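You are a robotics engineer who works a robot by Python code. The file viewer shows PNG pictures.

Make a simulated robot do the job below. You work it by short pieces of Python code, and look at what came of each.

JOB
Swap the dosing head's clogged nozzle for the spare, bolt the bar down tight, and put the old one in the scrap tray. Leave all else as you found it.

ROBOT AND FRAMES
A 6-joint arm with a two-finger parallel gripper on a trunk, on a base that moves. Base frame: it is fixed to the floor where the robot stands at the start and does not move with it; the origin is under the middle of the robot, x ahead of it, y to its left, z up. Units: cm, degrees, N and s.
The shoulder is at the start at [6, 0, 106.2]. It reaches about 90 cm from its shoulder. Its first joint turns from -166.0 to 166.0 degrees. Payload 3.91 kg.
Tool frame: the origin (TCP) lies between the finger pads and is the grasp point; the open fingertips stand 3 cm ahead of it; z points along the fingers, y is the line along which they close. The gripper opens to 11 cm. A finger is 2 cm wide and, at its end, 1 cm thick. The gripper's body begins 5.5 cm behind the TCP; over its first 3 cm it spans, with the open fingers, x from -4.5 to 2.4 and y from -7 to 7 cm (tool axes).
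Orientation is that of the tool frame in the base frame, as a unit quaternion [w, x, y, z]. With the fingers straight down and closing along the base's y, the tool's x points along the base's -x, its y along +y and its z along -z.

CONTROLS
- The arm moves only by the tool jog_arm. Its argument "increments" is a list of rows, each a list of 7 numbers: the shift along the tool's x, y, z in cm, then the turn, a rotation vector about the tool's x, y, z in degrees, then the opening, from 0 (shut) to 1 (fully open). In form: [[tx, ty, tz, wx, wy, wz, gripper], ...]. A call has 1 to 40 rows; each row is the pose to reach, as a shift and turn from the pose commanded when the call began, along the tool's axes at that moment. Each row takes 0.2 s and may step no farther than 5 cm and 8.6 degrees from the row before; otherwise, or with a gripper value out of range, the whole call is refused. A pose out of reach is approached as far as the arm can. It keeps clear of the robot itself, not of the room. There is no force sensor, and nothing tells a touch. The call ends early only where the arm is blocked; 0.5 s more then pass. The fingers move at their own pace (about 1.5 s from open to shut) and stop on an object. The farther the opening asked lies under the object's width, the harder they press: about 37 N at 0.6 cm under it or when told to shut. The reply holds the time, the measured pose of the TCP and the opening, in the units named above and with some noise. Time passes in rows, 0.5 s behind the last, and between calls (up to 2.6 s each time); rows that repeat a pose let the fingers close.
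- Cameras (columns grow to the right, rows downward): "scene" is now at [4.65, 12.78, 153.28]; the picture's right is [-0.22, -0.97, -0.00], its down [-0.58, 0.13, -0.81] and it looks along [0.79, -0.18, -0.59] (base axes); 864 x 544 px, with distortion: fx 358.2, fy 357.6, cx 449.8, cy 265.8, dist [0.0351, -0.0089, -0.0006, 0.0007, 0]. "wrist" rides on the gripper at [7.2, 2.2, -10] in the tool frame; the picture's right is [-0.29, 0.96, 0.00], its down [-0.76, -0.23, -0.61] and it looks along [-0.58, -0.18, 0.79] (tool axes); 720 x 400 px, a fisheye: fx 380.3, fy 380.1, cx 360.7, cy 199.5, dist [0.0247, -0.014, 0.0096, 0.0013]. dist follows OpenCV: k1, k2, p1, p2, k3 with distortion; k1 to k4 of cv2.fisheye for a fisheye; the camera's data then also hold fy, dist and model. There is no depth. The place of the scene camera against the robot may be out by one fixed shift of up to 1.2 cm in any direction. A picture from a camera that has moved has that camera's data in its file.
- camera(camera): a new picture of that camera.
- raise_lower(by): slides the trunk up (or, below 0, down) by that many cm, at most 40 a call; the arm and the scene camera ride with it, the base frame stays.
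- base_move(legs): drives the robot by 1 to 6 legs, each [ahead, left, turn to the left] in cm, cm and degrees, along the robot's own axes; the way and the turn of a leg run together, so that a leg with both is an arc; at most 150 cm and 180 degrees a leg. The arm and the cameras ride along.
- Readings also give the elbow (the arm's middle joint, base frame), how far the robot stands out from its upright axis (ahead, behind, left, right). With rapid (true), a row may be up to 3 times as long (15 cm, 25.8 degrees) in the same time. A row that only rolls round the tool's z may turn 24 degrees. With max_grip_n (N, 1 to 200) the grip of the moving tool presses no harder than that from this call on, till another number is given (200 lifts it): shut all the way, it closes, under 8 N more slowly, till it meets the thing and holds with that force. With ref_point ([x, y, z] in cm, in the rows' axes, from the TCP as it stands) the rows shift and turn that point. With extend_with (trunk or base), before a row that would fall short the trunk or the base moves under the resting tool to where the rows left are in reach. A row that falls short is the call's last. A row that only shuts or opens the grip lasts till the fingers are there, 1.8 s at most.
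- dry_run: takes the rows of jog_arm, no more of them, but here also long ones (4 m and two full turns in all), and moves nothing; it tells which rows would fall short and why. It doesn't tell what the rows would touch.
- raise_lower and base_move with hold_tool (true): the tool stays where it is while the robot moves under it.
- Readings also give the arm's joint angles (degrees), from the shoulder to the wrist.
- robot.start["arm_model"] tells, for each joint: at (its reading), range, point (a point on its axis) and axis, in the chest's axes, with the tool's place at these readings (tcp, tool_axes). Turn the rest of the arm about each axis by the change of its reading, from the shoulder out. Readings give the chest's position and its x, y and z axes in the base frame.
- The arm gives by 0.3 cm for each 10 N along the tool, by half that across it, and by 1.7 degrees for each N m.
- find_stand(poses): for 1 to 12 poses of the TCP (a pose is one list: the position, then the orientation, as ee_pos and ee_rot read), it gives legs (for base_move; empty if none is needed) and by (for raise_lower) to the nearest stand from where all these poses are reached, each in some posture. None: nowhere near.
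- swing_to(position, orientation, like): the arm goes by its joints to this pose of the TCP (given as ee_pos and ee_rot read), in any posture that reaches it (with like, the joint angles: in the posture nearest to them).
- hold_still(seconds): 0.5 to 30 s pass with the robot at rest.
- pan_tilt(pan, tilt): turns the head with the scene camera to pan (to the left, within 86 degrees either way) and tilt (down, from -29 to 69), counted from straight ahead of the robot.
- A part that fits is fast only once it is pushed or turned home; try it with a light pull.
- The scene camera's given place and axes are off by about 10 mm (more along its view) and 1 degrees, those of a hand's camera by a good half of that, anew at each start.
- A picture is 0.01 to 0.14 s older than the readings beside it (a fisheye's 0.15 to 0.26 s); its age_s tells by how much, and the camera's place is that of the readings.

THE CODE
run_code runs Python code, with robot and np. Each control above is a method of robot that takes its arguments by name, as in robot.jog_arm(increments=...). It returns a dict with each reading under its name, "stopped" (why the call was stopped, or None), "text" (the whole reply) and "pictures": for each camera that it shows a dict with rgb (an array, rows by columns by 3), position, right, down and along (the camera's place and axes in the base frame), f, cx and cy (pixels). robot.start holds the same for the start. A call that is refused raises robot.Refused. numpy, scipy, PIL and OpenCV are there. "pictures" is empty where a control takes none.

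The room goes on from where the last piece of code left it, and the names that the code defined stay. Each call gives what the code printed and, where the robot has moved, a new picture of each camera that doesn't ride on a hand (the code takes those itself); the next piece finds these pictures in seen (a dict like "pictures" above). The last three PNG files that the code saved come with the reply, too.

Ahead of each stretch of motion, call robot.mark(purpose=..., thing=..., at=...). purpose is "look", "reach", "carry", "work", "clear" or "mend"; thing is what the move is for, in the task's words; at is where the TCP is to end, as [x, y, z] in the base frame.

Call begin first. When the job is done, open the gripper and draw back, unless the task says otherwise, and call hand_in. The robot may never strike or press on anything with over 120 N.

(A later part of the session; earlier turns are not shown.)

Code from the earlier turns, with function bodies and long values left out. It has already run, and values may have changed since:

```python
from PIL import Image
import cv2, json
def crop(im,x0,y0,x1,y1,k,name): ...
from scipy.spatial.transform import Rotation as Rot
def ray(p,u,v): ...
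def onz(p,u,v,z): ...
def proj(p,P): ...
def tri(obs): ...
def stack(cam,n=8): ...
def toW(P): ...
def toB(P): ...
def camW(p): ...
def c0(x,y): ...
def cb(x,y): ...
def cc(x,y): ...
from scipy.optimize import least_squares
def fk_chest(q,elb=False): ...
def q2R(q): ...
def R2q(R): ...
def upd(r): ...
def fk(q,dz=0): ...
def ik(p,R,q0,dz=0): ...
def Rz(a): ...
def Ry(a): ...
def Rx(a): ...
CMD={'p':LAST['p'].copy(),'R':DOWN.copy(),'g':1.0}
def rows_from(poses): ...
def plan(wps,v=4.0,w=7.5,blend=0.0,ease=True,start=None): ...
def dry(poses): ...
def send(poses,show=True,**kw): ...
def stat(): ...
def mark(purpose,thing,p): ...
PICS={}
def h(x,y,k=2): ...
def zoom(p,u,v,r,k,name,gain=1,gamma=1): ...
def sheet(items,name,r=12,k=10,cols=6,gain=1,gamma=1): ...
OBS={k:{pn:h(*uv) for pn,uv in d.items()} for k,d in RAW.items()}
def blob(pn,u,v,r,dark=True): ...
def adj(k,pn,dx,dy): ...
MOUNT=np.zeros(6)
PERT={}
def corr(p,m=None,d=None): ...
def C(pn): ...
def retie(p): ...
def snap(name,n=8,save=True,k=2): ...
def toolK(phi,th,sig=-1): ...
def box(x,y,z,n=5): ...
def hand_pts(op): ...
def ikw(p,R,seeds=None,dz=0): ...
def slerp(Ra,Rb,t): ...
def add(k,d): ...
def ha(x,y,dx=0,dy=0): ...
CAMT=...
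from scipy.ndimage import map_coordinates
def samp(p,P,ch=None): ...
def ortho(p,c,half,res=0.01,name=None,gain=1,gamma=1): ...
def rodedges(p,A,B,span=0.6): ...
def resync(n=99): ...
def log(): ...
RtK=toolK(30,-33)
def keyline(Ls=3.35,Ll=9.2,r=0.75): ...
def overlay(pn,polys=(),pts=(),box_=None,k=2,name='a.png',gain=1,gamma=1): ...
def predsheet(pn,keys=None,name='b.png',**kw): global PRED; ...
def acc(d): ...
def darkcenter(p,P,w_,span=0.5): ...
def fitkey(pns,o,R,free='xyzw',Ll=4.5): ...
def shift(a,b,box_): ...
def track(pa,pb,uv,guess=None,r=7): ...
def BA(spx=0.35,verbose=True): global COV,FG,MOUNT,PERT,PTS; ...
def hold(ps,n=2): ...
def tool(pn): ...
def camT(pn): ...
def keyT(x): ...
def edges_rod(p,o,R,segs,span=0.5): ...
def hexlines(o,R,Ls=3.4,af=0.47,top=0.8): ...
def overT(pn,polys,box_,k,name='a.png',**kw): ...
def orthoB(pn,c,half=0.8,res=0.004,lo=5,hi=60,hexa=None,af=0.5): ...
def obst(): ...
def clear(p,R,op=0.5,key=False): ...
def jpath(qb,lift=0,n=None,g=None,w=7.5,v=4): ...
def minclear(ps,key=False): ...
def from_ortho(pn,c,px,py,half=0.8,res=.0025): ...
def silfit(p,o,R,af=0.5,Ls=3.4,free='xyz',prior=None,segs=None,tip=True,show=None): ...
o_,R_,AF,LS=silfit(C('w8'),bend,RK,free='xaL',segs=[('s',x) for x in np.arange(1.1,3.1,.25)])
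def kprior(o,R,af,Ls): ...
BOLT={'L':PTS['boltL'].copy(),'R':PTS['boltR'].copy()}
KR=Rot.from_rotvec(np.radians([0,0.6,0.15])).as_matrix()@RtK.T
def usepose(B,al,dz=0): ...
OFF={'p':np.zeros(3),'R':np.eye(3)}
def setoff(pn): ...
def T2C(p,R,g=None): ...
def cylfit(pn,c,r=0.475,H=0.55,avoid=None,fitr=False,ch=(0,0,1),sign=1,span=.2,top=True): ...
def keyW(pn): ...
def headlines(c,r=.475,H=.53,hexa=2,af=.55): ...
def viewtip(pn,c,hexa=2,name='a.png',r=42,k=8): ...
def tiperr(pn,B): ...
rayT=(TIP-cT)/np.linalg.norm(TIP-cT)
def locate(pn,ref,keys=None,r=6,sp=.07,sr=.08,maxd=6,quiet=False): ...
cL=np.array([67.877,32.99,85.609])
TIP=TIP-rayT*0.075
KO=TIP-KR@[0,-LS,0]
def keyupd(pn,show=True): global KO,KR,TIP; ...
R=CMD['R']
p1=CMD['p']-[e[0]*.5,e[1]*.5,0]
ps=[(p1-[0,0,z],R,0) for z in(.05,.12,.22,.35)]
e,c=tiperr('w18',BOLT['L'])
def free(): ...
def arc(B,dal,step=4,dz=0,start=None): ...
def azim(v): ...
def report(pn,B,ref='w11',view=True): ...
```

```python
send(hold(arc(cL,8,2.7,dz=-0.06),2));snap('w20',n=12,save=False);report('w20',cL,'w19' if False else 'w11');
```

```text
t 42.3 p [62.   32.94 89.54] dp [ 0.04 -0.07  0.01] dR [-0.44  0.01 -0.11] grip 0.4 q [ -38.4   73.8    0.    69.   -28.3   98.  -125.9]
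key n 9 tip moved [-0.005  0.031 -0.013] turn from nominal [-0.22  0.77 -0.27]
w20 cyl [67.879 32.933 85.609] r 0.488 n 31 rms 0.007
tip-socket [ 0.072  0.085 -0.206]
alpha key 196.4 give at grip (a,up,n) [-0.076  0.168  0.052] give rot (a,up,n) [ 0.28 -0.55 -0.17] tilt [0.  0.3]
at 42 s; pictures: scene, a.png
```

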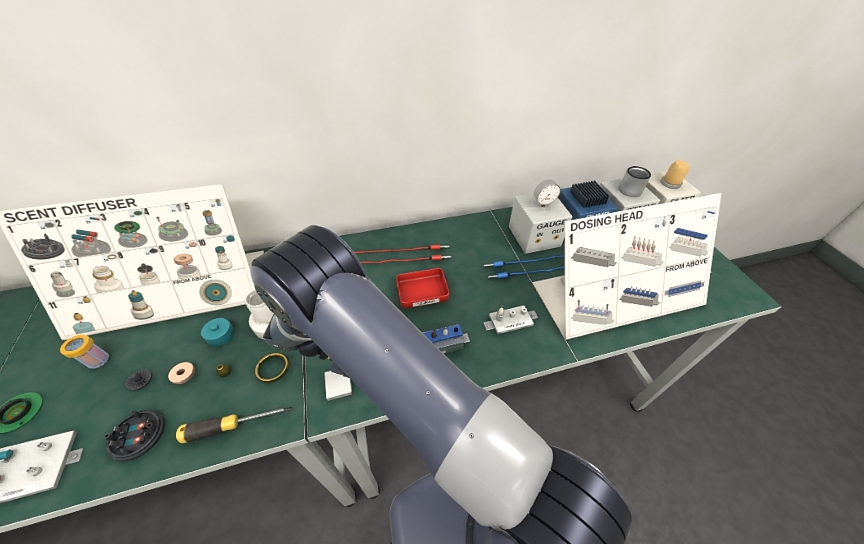

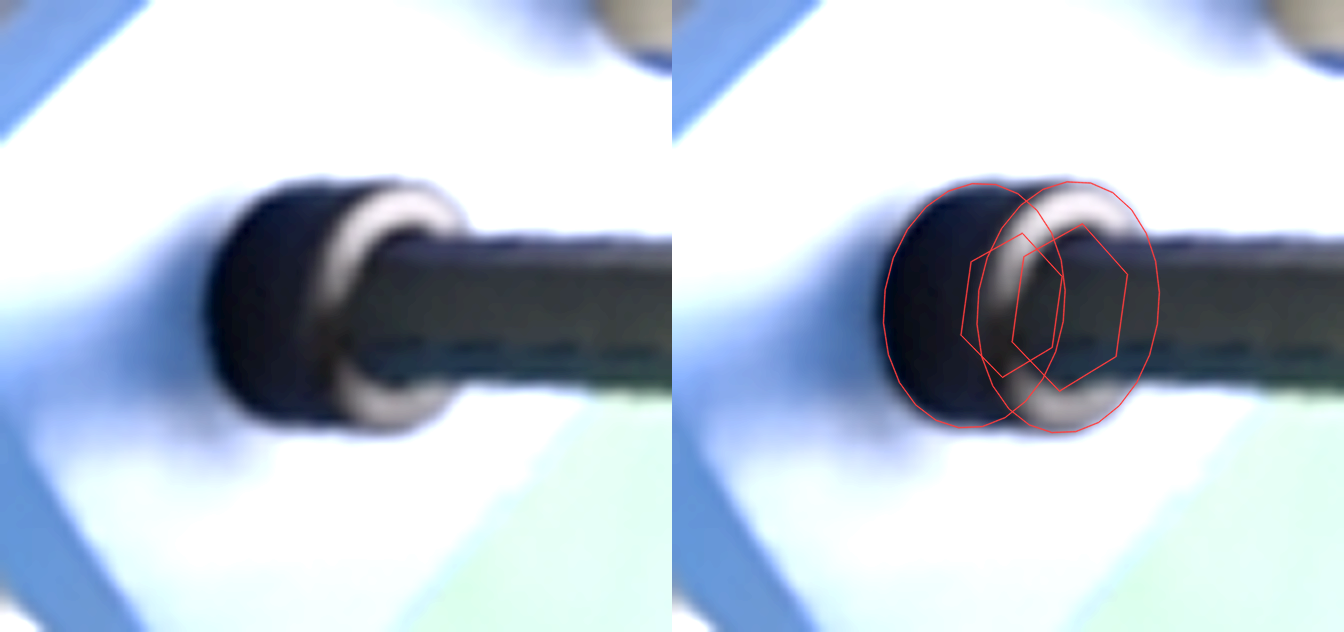

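```python
def patch(p,P,half,res):
    g=np.arange(-half,half+1e-6,res);XX,YY=np.meshgrid(g,g,indexing='ij');uv=proj(p,np.stack([P[0]+XX.ravel(),P[1]+YY.ravel(),np.full(XX.size,P[2])],1))
    im=p['rgb'].astype(np.float32)
    out=np.stack([map_coordinates(im[...,c],[uv[:,1],uv[:,0]],order=1,mode='nearest') for c in range(3)],1)
    return out.reshape(len(g),len(g),3).astype(np.float32),uv
def edgepts(A,B,n_,n=6,f0=.15,f1=.85): return [(np.array(A)+(np.array(B)-A)*f,np.array(n_,float)) for f in np.linspace(f0,f1,n)]
def headmodel(bar=True):
    ux=Rz(2.0)@[1,0,0];uy=Rz(2.0)@[0,1,0];P=PTS;E=[]
    if bar:
        E+=[(a,b,'bar') for a,b in edgepts(P['barFL'],P['barFR'],-ux,24,.02,.98)+edgepts(P['barBL'],P['barBR'],ux,24,.02,.98)+edgepts(P['barFL'],P['barBL'],uy)+edgepts(P['barFR'],P['barBR'],-uy)]
    E+=[(a,b,'base') for a,b in edgepts(P['baseFL'],P['baseFR'],-ux,16,.02,.98)+edgepts(P['baseBL'],P['baseBR'],ux,16,.02,.98)+edgepts(P['baseFL'],P['baseBL'],uy)+edgepts(P['baseFR'],P['baseBR'],-uy)]
    E+=[(a,b,'tab') for a,b in edgepts(P['tabL1'],P['tabL2'],uy,4)+edgepts(P['tabL1'],P['tabL1']-1.6*uy,-ux,3)+edgepts(P['tabL2'],P['tabL2']-1.6*uy,ux,3)]
    E+=[(a,b,'blk') for a,b in edgepts(P['blkBR'],P['blkBR']-6.2*(Rz(1.8)@[1,0,0]),-uy,6)+edgepts(P['blkBR'],P['blkBL'],ux,4)]
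    return E
def handmask(pn):
    m=np.zeros((400,720),np.uint8);cv2.fillPoly(m,[np.array([[100,400],[100,350],[126,290],[580,192],[630,262],[690,400]])],1)
    p=camT(pn);o=PICS[pn]['grip']/2
    for sg in(1,-1):
        for b in(box((-1.05,1.05),(sg*o,sg*(o+1.05)),(0,3.05),3),box((-1.2,1.2),(sg*o,sg*(o+1.9)),(-4,1),3)):
            cv2.fillConvexPoly(m,cv2.convexHull(proj(p,b).astype(np.int32)),1)
    if HELD[0]=='key': cv2.polylines(m,[proj(p,KO+np.vstack([np.linspace(a,b,6) for a,b in zip(keyline(LS)[:-1],keyline(LS)[1:])])@KR.T).astype(np.int32)],False,1,24)
    return cv2.dilate(m,np.ones((7,7),np.uint8))
HELD=['key']
def elocate(pn,E=None,sp=.08,sr=.08,show=None,spans=(7,3,2)):
    E=E or headmodel();X=np.array([e[0] for e in E]);N=np.array([e[1] for e in E]);m=handmask(pn);d=np.zeros(6);im=PICS[pn]['rgb'].astype(float)
    D=np.cross(N,[0,0,1])
    for span in spans:
        p=corr(PICS[pn],None,d);uv=proj(p,X);t=proj(p,X+.02*D)-uv;n2=np.stack([t[:,1],-t[:,0]],1);n2/=np.linalg.norm(n2,axis=1)[:,None];t=np.stack([-n2[:,1],n2[:,0]],1)
        ts=np.arange(-span-1,span+1.01,.2);I=[];T=[]
        for i in range(len(X)):
            u,v=uv[i]
            if not(3<u<716 and 3<v<396) or m[int(v),int(u)] or (X[i]-p['position'])@p['along']<1: continue
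            pr=np.mean([np.stack([map_coordinates(im[...,c],[v+ts*n2[i,1]+j*t[i,1],u+ts*n2[i,0]+j*t[i,0]],order=1,mode='nearest') for c in range(3)],1) for j in(-1.5,0,1.5)],0)
            g=np.linalg.norm(pr[10:]-pr[:-10],axis=1);tt=ts[5:-5];k=(g*np.exp(-(tt/(span*1.2))**2)).argmax()
            if g[k]<12 or k in(0,len(g)-1): continue
            lo,hi=max(k-5,0),min(k+6,len(g));w_=np.clip(g[lo:hi]-g[k]*.75,0,None);I.append(i);T.append(uv[i]+n2[i]*(tt[lo:hi]@w_/w_.sum()))
        T=np.array(T)
        f=lambda d:np.r_[((proj(corr(PICS[pn],None,d),X[I])-T)*n2[I]).sum(1)/.5,d[:3]/sp,d[3:]/sr]
        o=least_squares(f,d,loss='cauchy' if span<5 else 'soft_l1');d=o.x
    PERT[pn]=d;r=o.fun[:-6]*.5
    print(pn,'edges',len(I),'inl',int((abs(r)<.8).sum()),'pert',d.round(3))
    if show:
        v=overlay(pn,[],(),None,2,None)
        for t_,rr in zip(T,r): cv2.circle(v,(int(t_[0]*2+1),int(t_[1]*2+1)),3,(0,255,0) if abs(rr)<.8 else (255,0,0),1)
        Image.fromarray(v).save(show)
def report(pn,B,view=True,show=None):
    elocate(pn,show=show);keyupd(pn);e,c=tiperr(pn,B)
    tp,tR=tool(pn);fp,fR=PICS[pn]['cp']-OFF['p'],OFF['R'].T@PICS[pn]['cR'];o,R=keyW(pn)
    G=KO+KR@[6.6,0,0];dG=tp+tR@G-(fp+fR@G)
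    print('alpha key',azim(R[:,0]).round(1),'give at grip (a,up,n)',(R.T@dG).round(3),'give rot (a,up,n)',(R.T@Rot.from_matrix(tR@fR.T).as_rotvec(degrees=True)).round(2),'tilt',np.degrees(R[:2,1]).round(1))
    if view: viewtip(pn,c,hexa=azim(R[:,0]))
    return e,c
for pn in('w17','w18','w19','w20'): report(pn,cL,False)
send(hold(arc(cL,12,3),2));snap('w21',n=12,save=False);report('w21',cL,show='b.png');
```

```text
w17 edges 36 inl 33 pert [ 0.001 -0.051 -0.067 -0.019  0.05  -0.242]
key n 6 tip moved [ 0.006 -0.007  0.014] turn from nominal [-0.28  0.65 -0.31]
w17 cyl [67.866 33.011 85.609] r 0.475 n 30 rms 0.007
tip-socket [-0.045 -0.054 -0.068]
alpha key 182.7 give at grip (a,up,n) [ 0.043 -0.071 -0.023] give rot (a,up,n) [-0.04 -0.15  0.  ] tilt [0.4 0. ]
w18 edges 36 inl 30 pert [-0.026 -0.035 -0.168 -0.031  0.035 -0.374]
key n 7 tip moved [0.005 0.001 0.008] turn from nominal [-0.3   0.58 -0.3 ]
w18 cyl [67.862 33.008 85.609] r 0.475 n 30 rms 0.006
tip-socket [-0.038 -0.043 -0.201]
alpha key 182.4 give at grip (a,up,n) [0.065 0.109 0.013] give rot (a,up,n) [ 0.19 -0.33 -0.36] tilt [0.1 0.3]
w19 edges 34 inl 29 pert [ 0.033  0.08  -0.074 -0.035  0.017 -0.034]
key n 7 tip moved [-0.007 -0.028 -0.008] turn from nominal [-0.45  0.68 -0.49]
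w19 cyl [67.865 33.004 85.609] r 0.476 n 31 rms 0.006
tip-socket [-0.029 -0.033 -0.431]
alpha key 188.7 give at grip (a,up,n) [ 0.023 -0.047  0.002] give rot (a,up,n) [ 0.27 -0.3   0.13] tilt [0.7 0.5]
w20 edges 36 inl 30 pert [-0.064  0.072 -0.083  0.006  0.002 -0.451]
key n 9 tip moved [-0.005  0.032 -0.014] turn from nominal [-0.2   0.76 -0.29]
w20 cyl [67.86  32.999 85.609] r 0.476 n 31 rms 0.007
tip-socket [-0.033 -0.046 -0.388]
alpha key 196.4 give at grip (a,up,n) [ 0.058 -0.01   0.021] give rot (a,up,n) [ 0.26 -0.53 -0.14] tilt [0.1 0.3]
t 43.6 p [62.23 31.7  89.43] dp [ 0.14 -0.08 -0.1 ] dR [ 0.08  0.03 -0.25] grip 0.4 q [ -40.7   71.4    0.    76.1  -36.2   90.9 -128. ]
w21 edges 38 inl 28 pert [-0.097  0.034  0.027 -0.     0.468 -0.318]
key n 5 tip moved [0.004 0.004 0.005] turn from nominal [-0.21  0.72 -0.25]
w21 cyl [67.913 33.008 85.609] r 0.476 n 31 rms 0.007
tip-socket [-0.044 -0.076 -0.43 ]
alpha key 208.3 give at grip (a,up,n) [ 0.022 -0.026 -0.033] give rot (a,up,n) [-0.39 -0.53  0.08] tilt [ 0.5 -0.2]
at 44 s; pictures: scene, b.png, a.png
```

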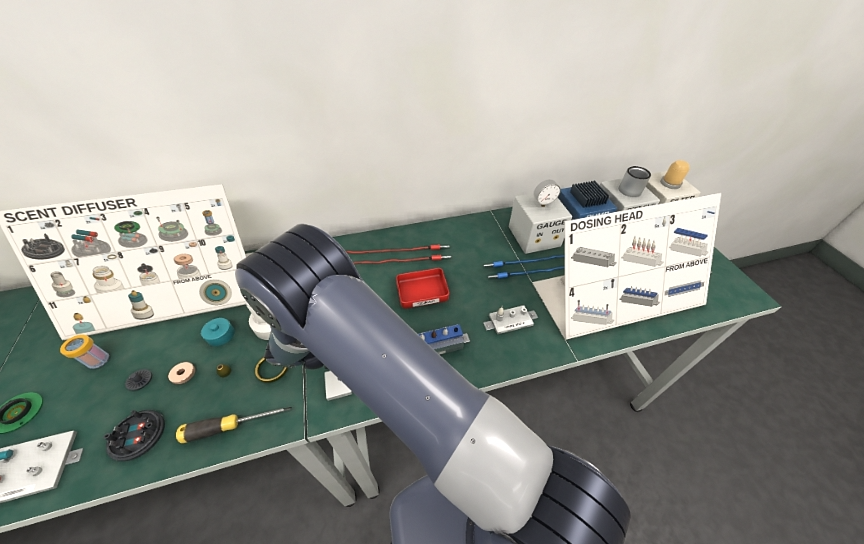

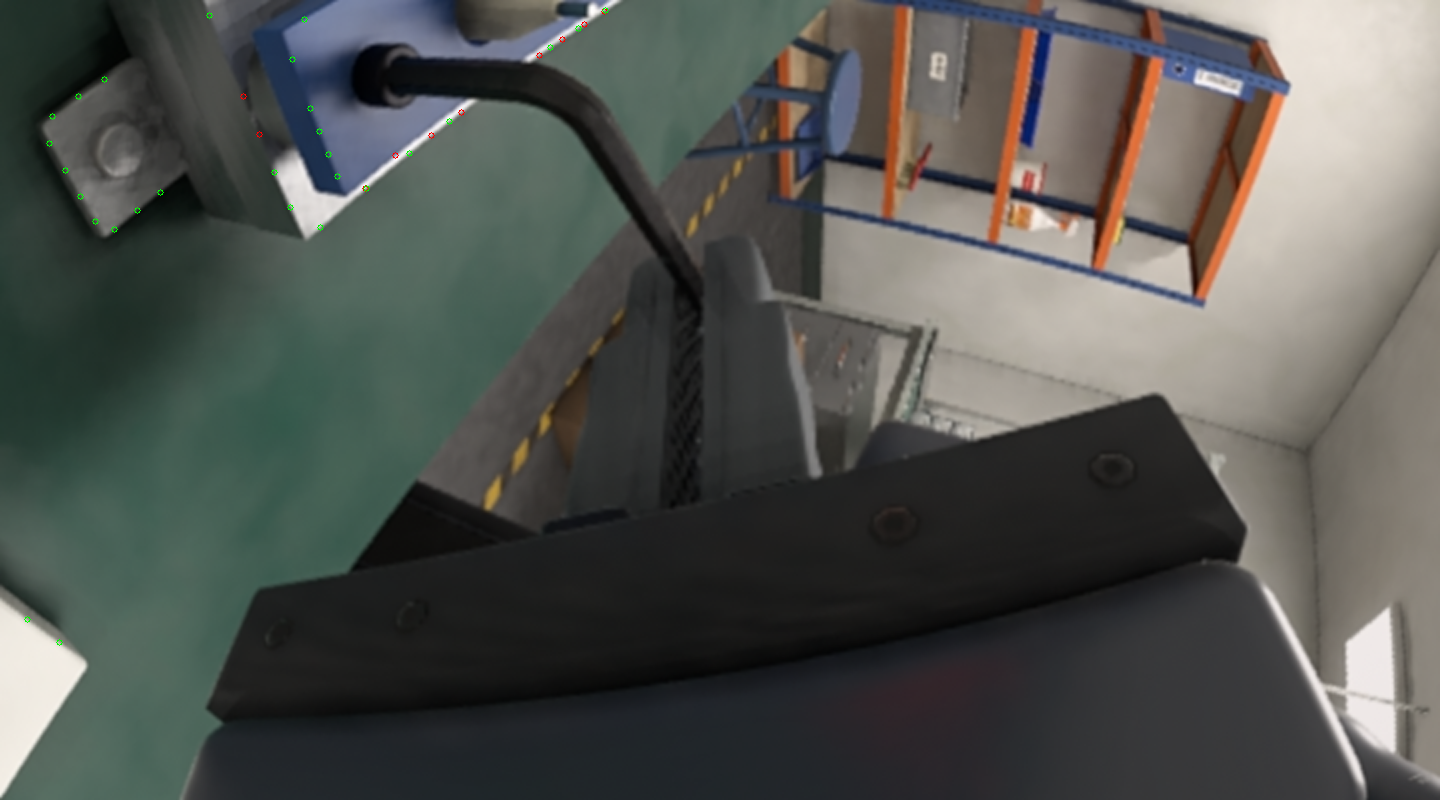

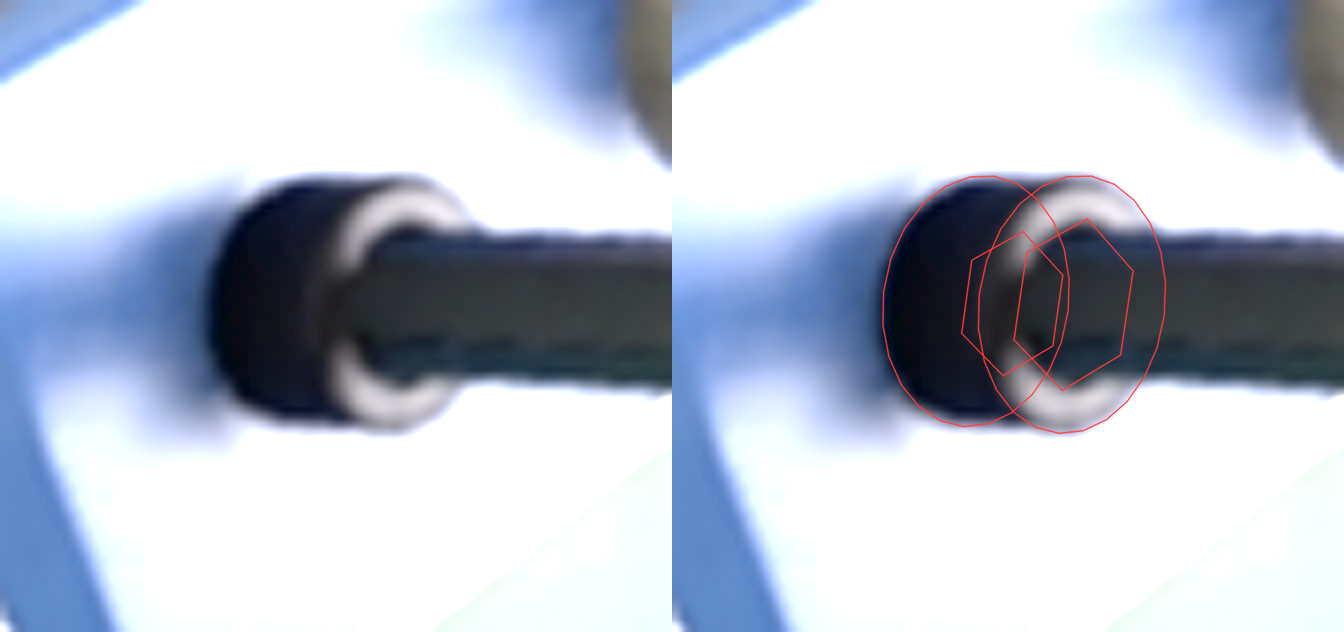

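```python
T=[];T2=[]
for pn in('w18','w19','w20','w21'):
    e,c=tiperr(pn,cL);T.append(orthoB(pn,c,half=.6,res=.0034,hi=80));T2.append(orthoB(pn,c,half=.6,res=.0034,hi=80,hexa=2,af=.57))
Image.fromarray(np.vstack([np.hstack(T),np.hstack(T2)])).save('a.png')
```

```text
w18 cyl [67.862 33.009 85.609] r 0.475 n 31 rms 0.006
tip-socket [-0.035 -0.031 -0.184]
w19 cyl [67.865 33.003 85.609] r 0.476 n 30 rms 0.006
tip-socket [-0.022 -0.043 -0.396]
w20 cyl [67.86  32.999 85.609] r 0.476 n 30 rms 0.007
tip-socket [-0.03  -0.054 -0.388]
w21 cyl [67.913 33.008 85.609] r 0.476 n 31 rms 0.007
tip-socket [-0.044 -0.076 -0.43 ]
at 44 s; pictures: a.png
```

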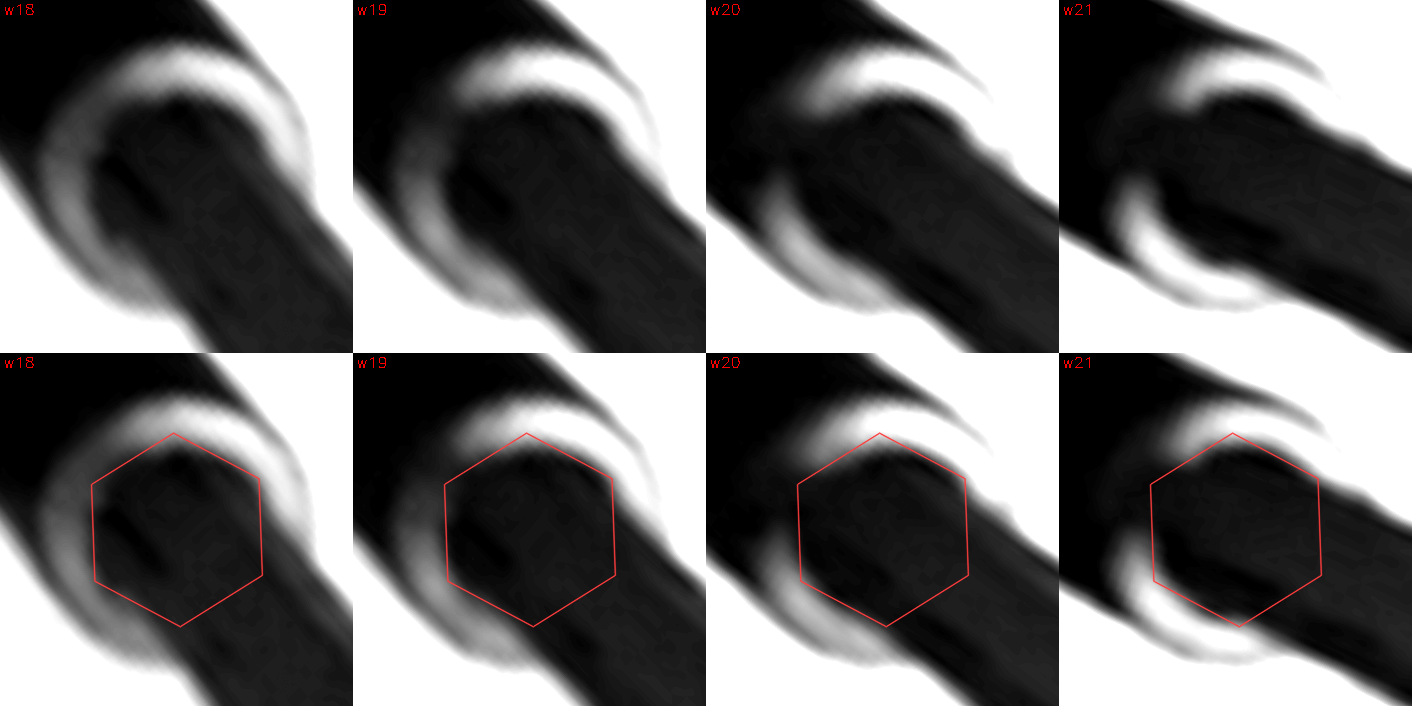

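```python
send(hold(arc(cL,20,4),2));snap('w22',n=12,save=False);keyupd('w22');e,c=tiperr('w22',cL);viewtip('w22',c,hexa=azim(keyW('w22')[1][:,0]))
Image.fromarray(np.hstack([orthoB('w22',c,half=.6,res=.0025,hi=110),orthoB('w22',c,half=.6,res=.0025,hi=110,hexa=2,af=.57)])).save('b.png')
```

```text
t 45.1 p [62.82 29.77 89.44] dp [-0.04 -0.12 -0.09] dR [-0.15 -0.2   0.02] grip 0.4 q [ -43.7   68.     0.    88.2  -51.6   79.2 -127.6]
key n 6 tip moved [ 0.007  0.006 -0.007] turn from nominal [-0.32  0.8  -0.16]
w22 cyl [67.841 32.932 85.609] r 0.476 n 30 rms 0.007
tip-socket [-0.008 -0.029 -0.379]
at 45 s; pictures: scene, a.png, b.png
```

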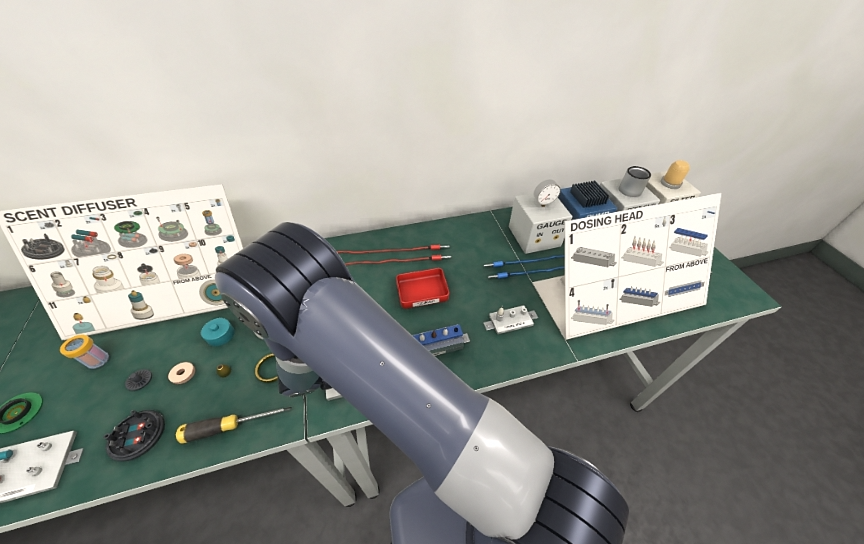

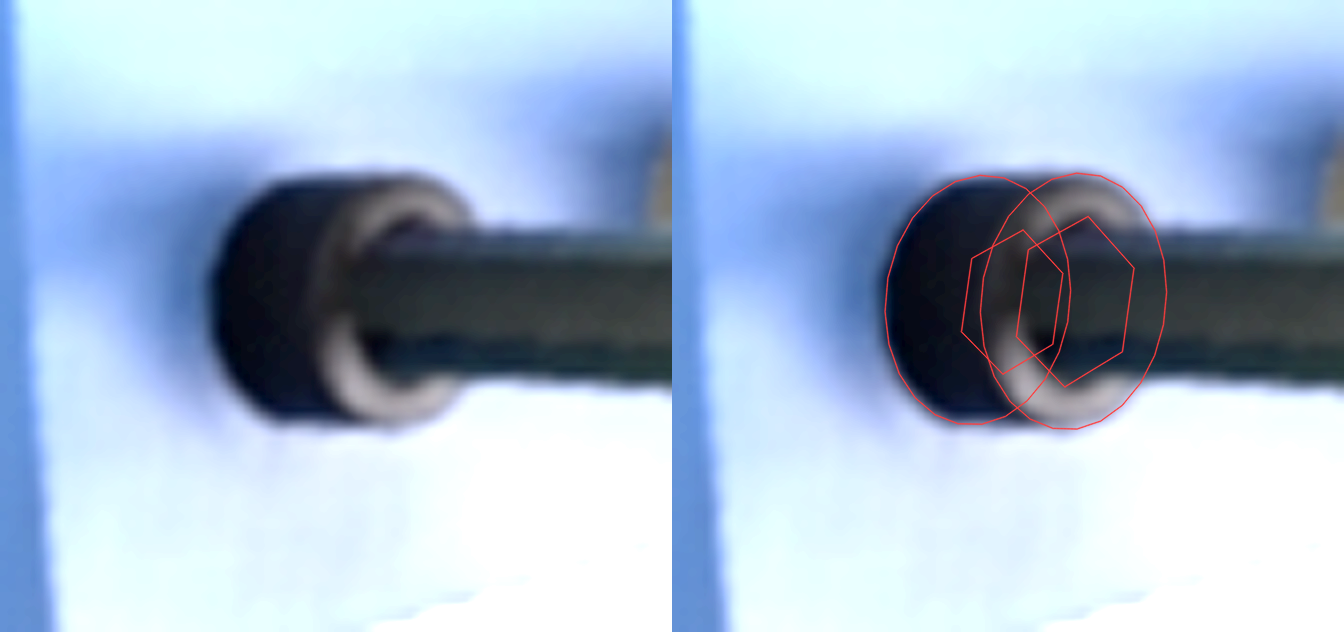

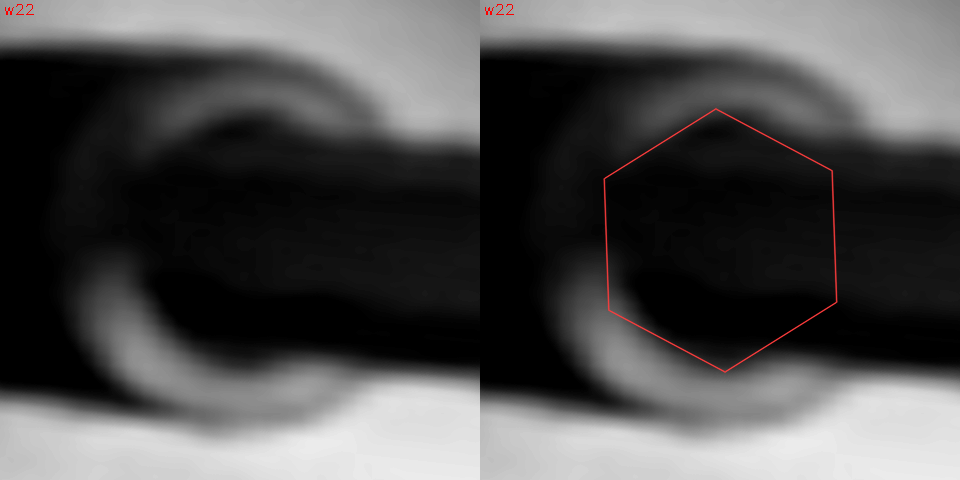

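```python
p0=CMD['p'].copy()
mark('carry','hex key to the right bolt',p0+[0,0,2.9])
send(hold(plan([(p0+[0,0,.6],None,0,.5),(p0+[0,0,2.9],None,0,1.5)]),2));snap('w23',n=16,save=False);keyupd('w23')
c=cylfit('w23',cL,H=.55)
Image.fromarray(np.hstack([orthoB('w23',c,half=.7,res=.0025,lo=0,hi=60),orthoB('w23',c,half=.7,res=.0025,lo=0,hi=60,hexa=2,af=.55)])).save('b.png')
crop(PICS['w23']['rgb'],0,0,400,200,3.5,'a.png')
```

```text
t 46.6 p [62.81 29.79 92.37] dp [-0.04 -0.09 -0.06] dR [-0.08  0.15 -0.04] grip 0.4 q [ -43.6   63.7    0.    90.   -51.1   80.7 -130. ]
key n 4 tip moved [-0.003  0.    -0.007] turn from nominal [-0.32  0.86 -0.16]
w23 cyl [67.881 32.86  85.609] r 0.484 n 38 rms 0.008
at 47 s; pictures: scene, b.png, a.png
```

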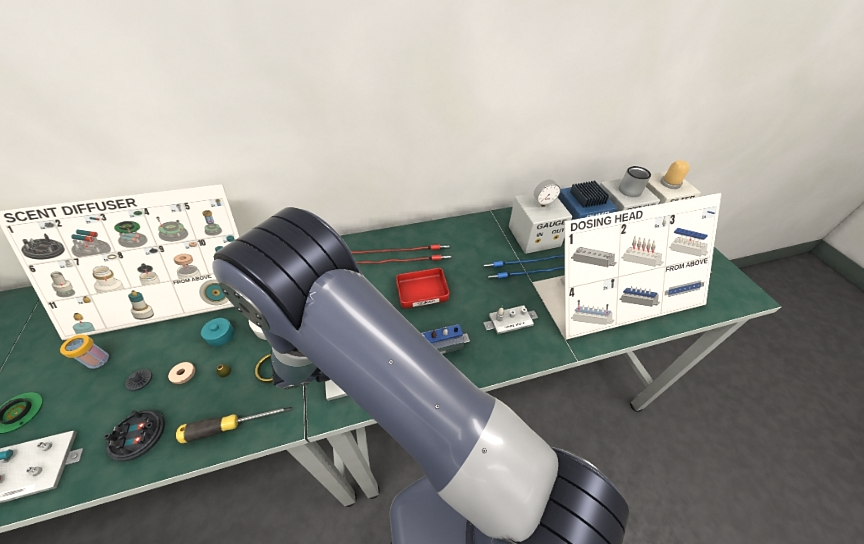

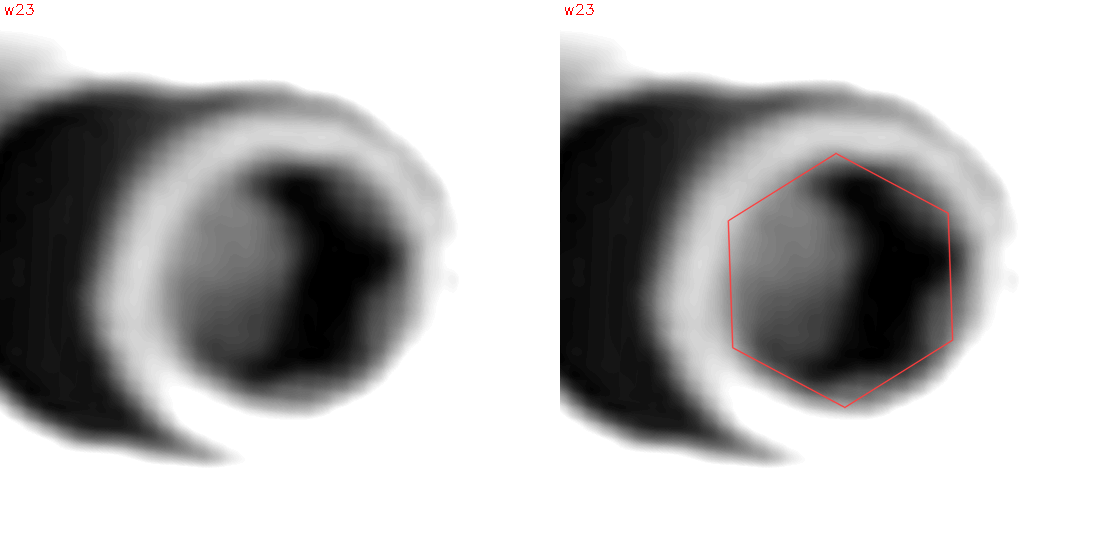

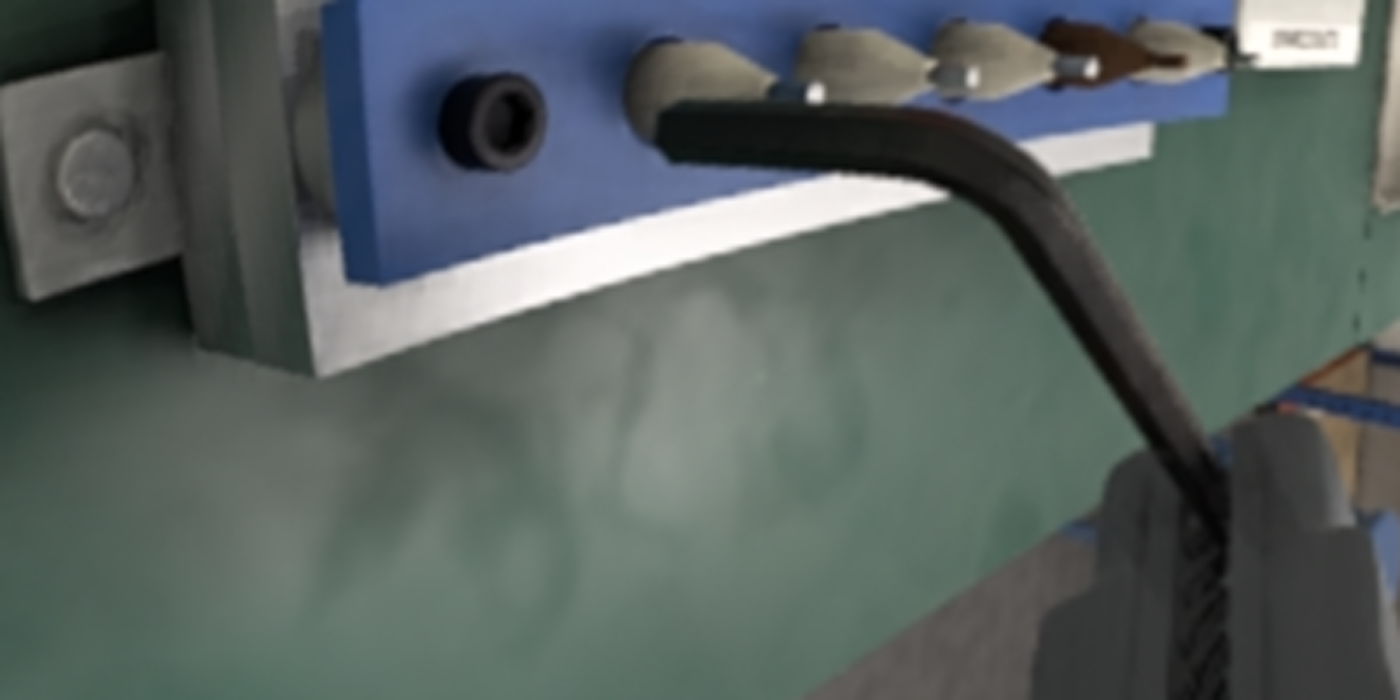

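```python
cR=PTS['boltR'].copy()
OFF['p']=np.array([0.0,0.04,0.05]);OFF['R']=Rot.from_rotvec(np.radians([.14,-.18,0])).as_matrix()
pd,Rd=usepose(cR,243,1.6)
pa,Ra=usepose(cL+[-1.2,-3,0],232,3.4);pb,Rb=usepose(cR+[-1.0,1.5,0],241,3.4)
ps=hold(plan([T2C(pa,Ra,0),T2C(pb,Rb,0),T2C(pd,Rd,0)],v=3,blend=.4),3)
print(minclear(ps,True),dry(ps))
mark('carry','hex key to the right bolt',pd)
send(ps);snap('w24',n=16);keyupd('w24')
predsheet('w24',['barBR','barFR','baseBR','baseFR','n5','post1','post2','hFL','hFR','htab1','htab2'],gain=1.3,gamma=.8,cols=6,r=12)
c=cylfit('w24',cR,H=.55)
Image.fromarray(np.hstack([orthoB('w24',c,half=.7,res=.0025,lo=0,hi=70),orthoB('w24',c,half=.7,res=.0025,lo=0,hi=70,hexa=2,af=.55)])).save('a.png')
```

```text
{'fing': ('noz', 5.2), 'body': ('base', 6.1), 'back': ('bar', 6.4), 'cam': ('noz', 5.2), 'key': ('noz', 1.8)} every row is in reach
t 49.1 p [64.31 12.25 91.66] dp [-0.11 -0.17  0.17] dR [-0.2   0.4   0.04] grip 0.4 q [ -21.    60.9    0.   113.1  -91.6   64.9 -114.4]
key n 9 tip moved [0.    0.026 0.009] turn from nominal [-0.04  0.73 -0.03]
w24 cyl [68.426 16.5   85.607] r 0.479 n 38 rms 0.007
at 49 s; pictures: scene, w24.png, b.png, a.png
```

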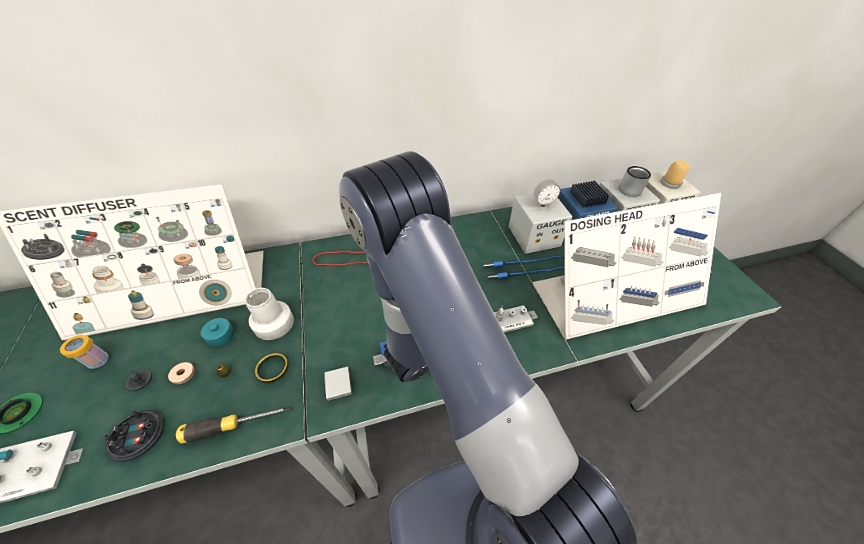

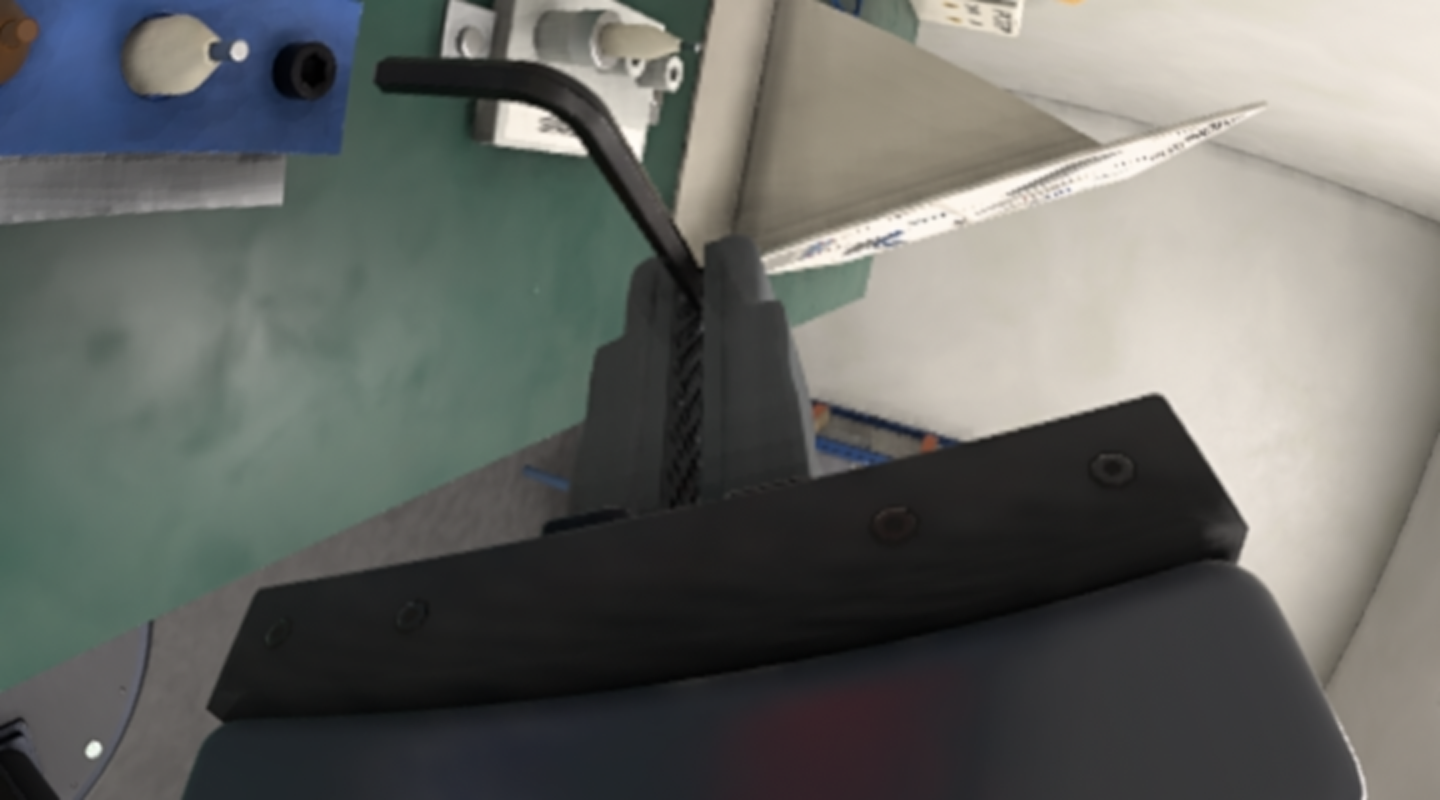

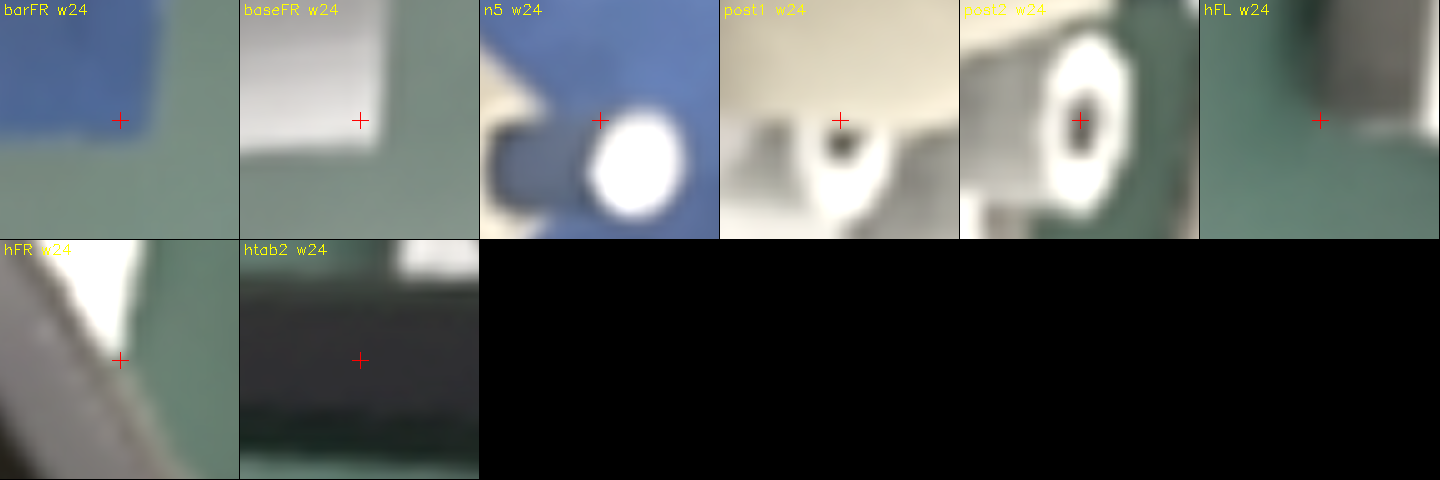

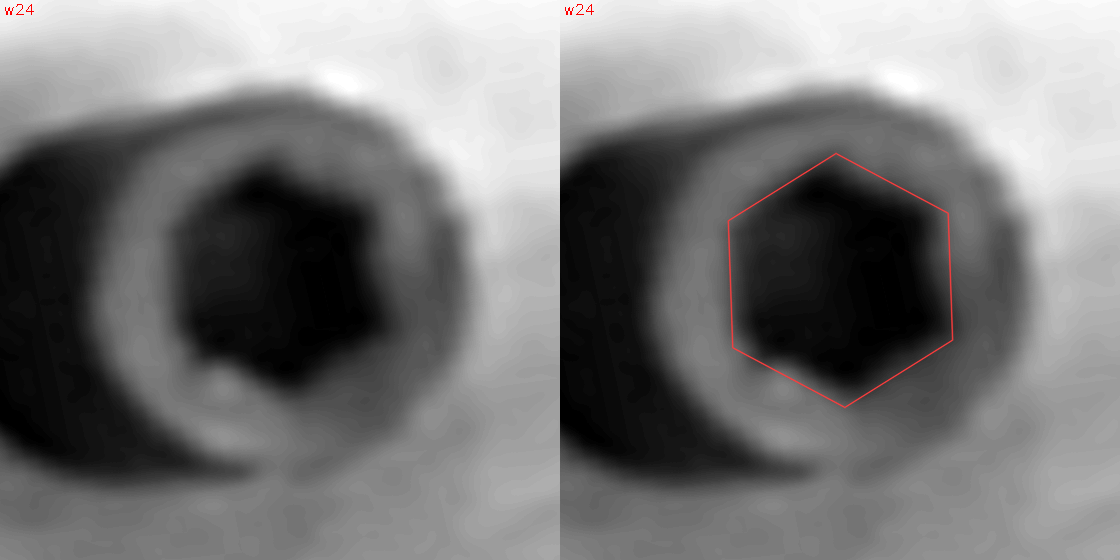

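```python
acc({'barFR':(29,18),'baseFR':(18,31),'n5':(37,44),'post2':(3,3),'hFL':(0,5),'hFR':(0,5)})
OBS['boltR']['w24']=tuple(proj(C('w24'),c)[0])
keep=dict(PERT);M0=MOUNT.copy();tipcam=None
def tipincam():
    p=corr(CAMT);Rc=np.stack([p['right'],p['down'],p['along']],1);return Rc.T@(KO-p['position']),Rc.T@KR
def tipfromcam(a):
    global KO,KR,TIP
    p=corr(CAMT);Rc=np.stack([p['right'],p['down'],p['along']],1);KO=p['position']+Rc@a[0];KR=Rc@a[1];TIP=KO+KR@[0,-LS,0]
a=tipincam();BA();tipfromcam(a)
cR=cylfit('w24',PTS['boltR'],H=.55);setoff('w24')
pd,Rd=usepose(cR,246,0.18)
ps=hold(plan([T2C(pd+[0,0,.5],Rd),T2C(pd,Rd)],v=0.7,blend=.3),3)
mark('work','right bolt, hex key into its socket',pd)
send(ps);snap('w25',n=16,save=False)
locate('w25','w24');keyupd('w25');e,c=tiperr('w25',cR);viewtip('w25',c,6);print('true-cmd',(tool('w25')[0]-CMD['p']).round(3))
```

```text
mount [ 0.14   0.283 -1.008 -0.624  0.7    0.444] sd [0.03  0.042 0.044 0.09  0.1   0.075]
fing [0.98 3.   0.09] 1.1
w1 rms 0.13 worst hFR 0.28 [-0.01  -0.025  0.064 -0.008  0.03   0.044]
w11 rms 0.2 worst barFL 0.54 [ 0.003 -0.068  0.009 -0.046 -0.002 -0.   ]
w2 rms 0.26 worst hFL 0.6 [-0.009 -0.02  -0.059 -0.023 -0.03   0.035]
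w24 rms 0.19 worst hFL 0.38 [ 0.056  0.04  -0.045 -0.05  -0.004 -0.021]
w3 rms 0.2 worst hFR 0.47 [-0.014  0.091 -0.236  0.222  0.078 -0.06 ]
w4 rms 0.32 worst barFR 1.48 [ 0.053 -0.002 -0.02  -0.169 -0.238 -0.048]
w5 rms 0.18 worst tabL1 0.5 [ 0.084 -0.049  0.015 -0.018 -0.107 -0.024]
w6 rms 0.25 worst n1 0.57 [ 0.001 -0.197 -0.095 -0.301  0.2   -0.077]
w7b rms 0.31 worst baseFR 0.75 [-0.032  0.034  0.083 -0.015  0.021 -0.069]
w8 rms 0.25 worst tabL2 0.46 [-0.063 -0.009  0.064  0.001  0.011 -0.021]
w9 rms 0.13 worst tabL2 0.26 [ 0.032  0.034 -0.017  0.002  0.008  0.023]
post1 [71.96  0.29 82.24] [0.06 0.1  0.09]
post2 [72.09 -2.94 82.24] [0.06 0.12 0.09]
hFR [68.31 -4.26 80.92] [0.05 0.13 0.1 ]
hFL [67.91  5.64 80.03] [0.04 0.07 0.06]
hBR [74.29 -4.02 80.92] [0.07 0.13 0.1 ]
htab1 [72.03  8.07 80.13] [0.05 0.06 0.07]
htab2 [69.64  8.01 80.12] [0.04 0.06 0.07]
barBR [69.95 15.38 85.09] [0.04 0.05 0.05]
barFR [67.16 15.31 85.1 ] [0.04 0.05 0.05]
barBL [69.21 34.32 85.1 ] [0.04 0.04 0.04]
baseBR [71.07 15.39 83.38] [0.04 0.05 0.05]
baseFR [66.04 15.21 83.37] [0.04 0.05 0.05]
baseBL [70.33 34.39 83.38] [0.04 0.04 0.05]
n5 [68.38 19.22 87.39] [0.03 0.04 0.05]
n3 [68.19 24.8  87.39] [0.03 0.04 0.05]
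n2 [68.09 27.6  87.38] [0.03 0.04 0.05]
n1 [67.98 30.38 87.4 ] [0.03 0.04 0.05]
baseFL [65.32 34.2  83.37] [0.03 0.04 0.04]
barFL [66.45 34.23 85.08] [0.03 0.04 0.04]
tabL1 [66.57 36.42 80.43] [0.04 0.04 0.05]
tabL2 [68.94 36.51 80.46] [0.04 0.04 0.05]
blkBR [67.26 42.16 81.37] [0.04 0.04 0.04]
blkBL [67.  47.3 81.4] [0.06 0.04 0.05]
keytip [71.02 46.36 81.7 ] [0.07 0.05 0.07]
boltL [67.87 32.97 85.62] [0.03 0.04 0.05]
boltR [68.49 16.62 85.62] [0.04 0.05 0.05]
w24 cyl [68.492 16.608 85.621] r 0.475 n 38 rms 0.007
off [ 0.05  0.13 -0.12] [ 0.25 -0.4  -0.02]
t 50.8 p [64.64 12.2  90.  ] dp [-0.06 -0.03  0.11] dR [-0.18  0.14 -0.1 ] grip 0.4 q [ -20.5   64.2    0.   113.3  -97.2   64.9 -110.1]
w25 pert [-0.039  0.091  0.004 -0.065  0.055  0.023] {'post2': 1.3, 'hFR': 2.2, 'hFL': 0.7, 'barFR': 0.7, 'baseFR': 0.3, 'n5': 0.2}
key n 9 tip moved [-0.003  0.004 -0.002] turn from nominal [-0.04  0.6  -0.02]
w25 cyl [68.494 16.582 85.621] r 0.476 n 30 rms 0.007
tip-socket [-0.027  0.214  0.183]
true-cmd [-0.099  0.062  0.109]
at 51 s; pictures: scene, a.png
```

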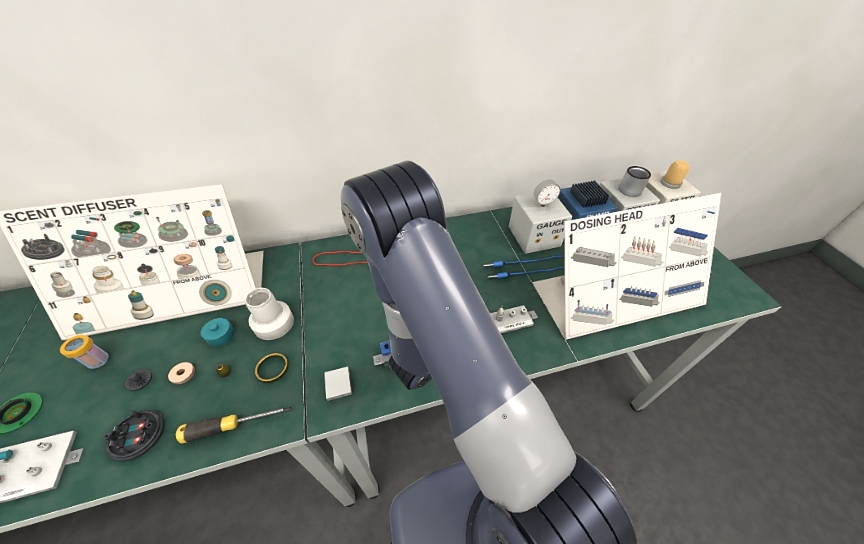

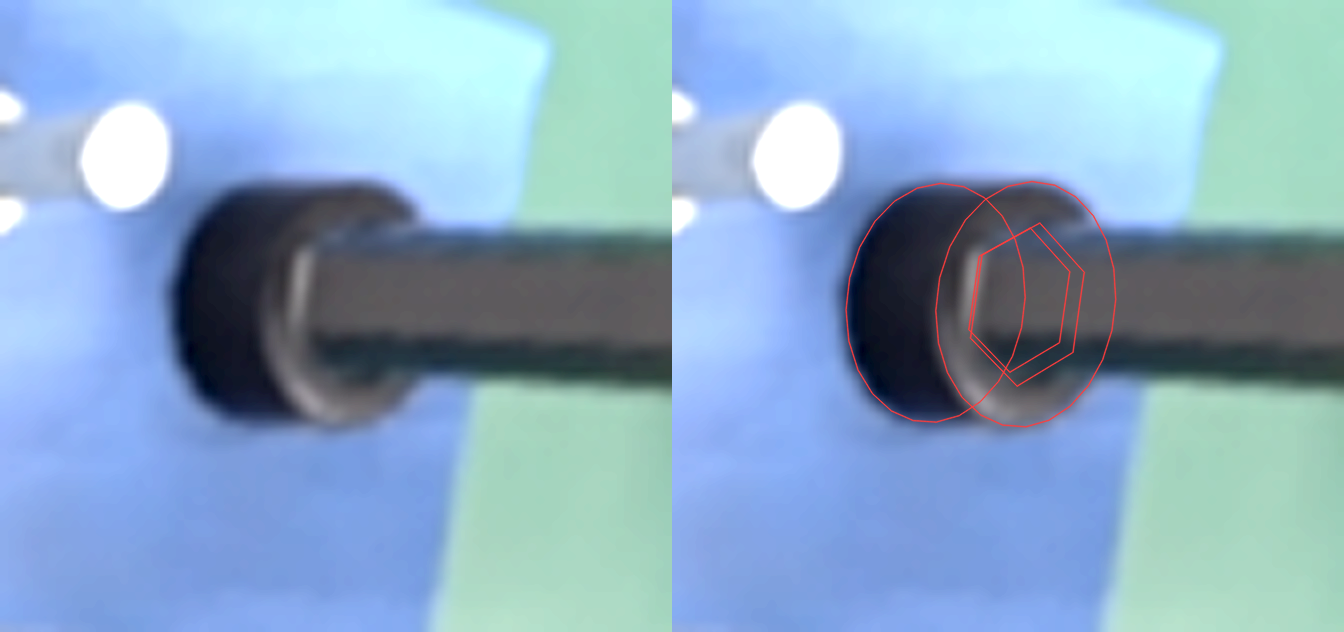

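```python
p1=CMD['p']-[e[0],e[1]*0.85,e[2]-0.08]
send(hold([(CMD['p']-[e[0],e[1]*.85,0],CMD['R'],0),(p1,CMD['R'],0)],2));snap('w26',n=16,save=False)
locate('w26','w24');keyupd('w26');e,c=tiperr('w26',cR);viewtip('w26',c,6);print('true-cmd',(tool('w26')[0]-CMD['p']).round(3))
```

```text
t 51.7 p [64.81 11.9  89.83] dp [ 0.09 -0.15  0.04] dR [ 0.1   0.2  -0.17] grip 0.4 q [ -20.    64.3    0.   113.4  -97.8   64.9 -109.7]
w26 pert [-0.149  0.046 -0.03  -0.147  0.002  0.1  ] {'post2': 0.1, 'hFR': 2.1, 'hFL': 0.1, 'barFR': 0.3, 'baseFR': 0.2}
key n 9 tip moved [-0.005  0.003  0.001] turn from nominal [ 0.06  0.58 -0.03]
w26 cyl [68.486 16.592 85.621] r 0.475 n 30 rms 0.007
tip-socket [ 0.042 -0.132 -0.002]
true-cmd [-0.063 -0.103  0.008]
at 52 s; pictures: scene, a.png
```

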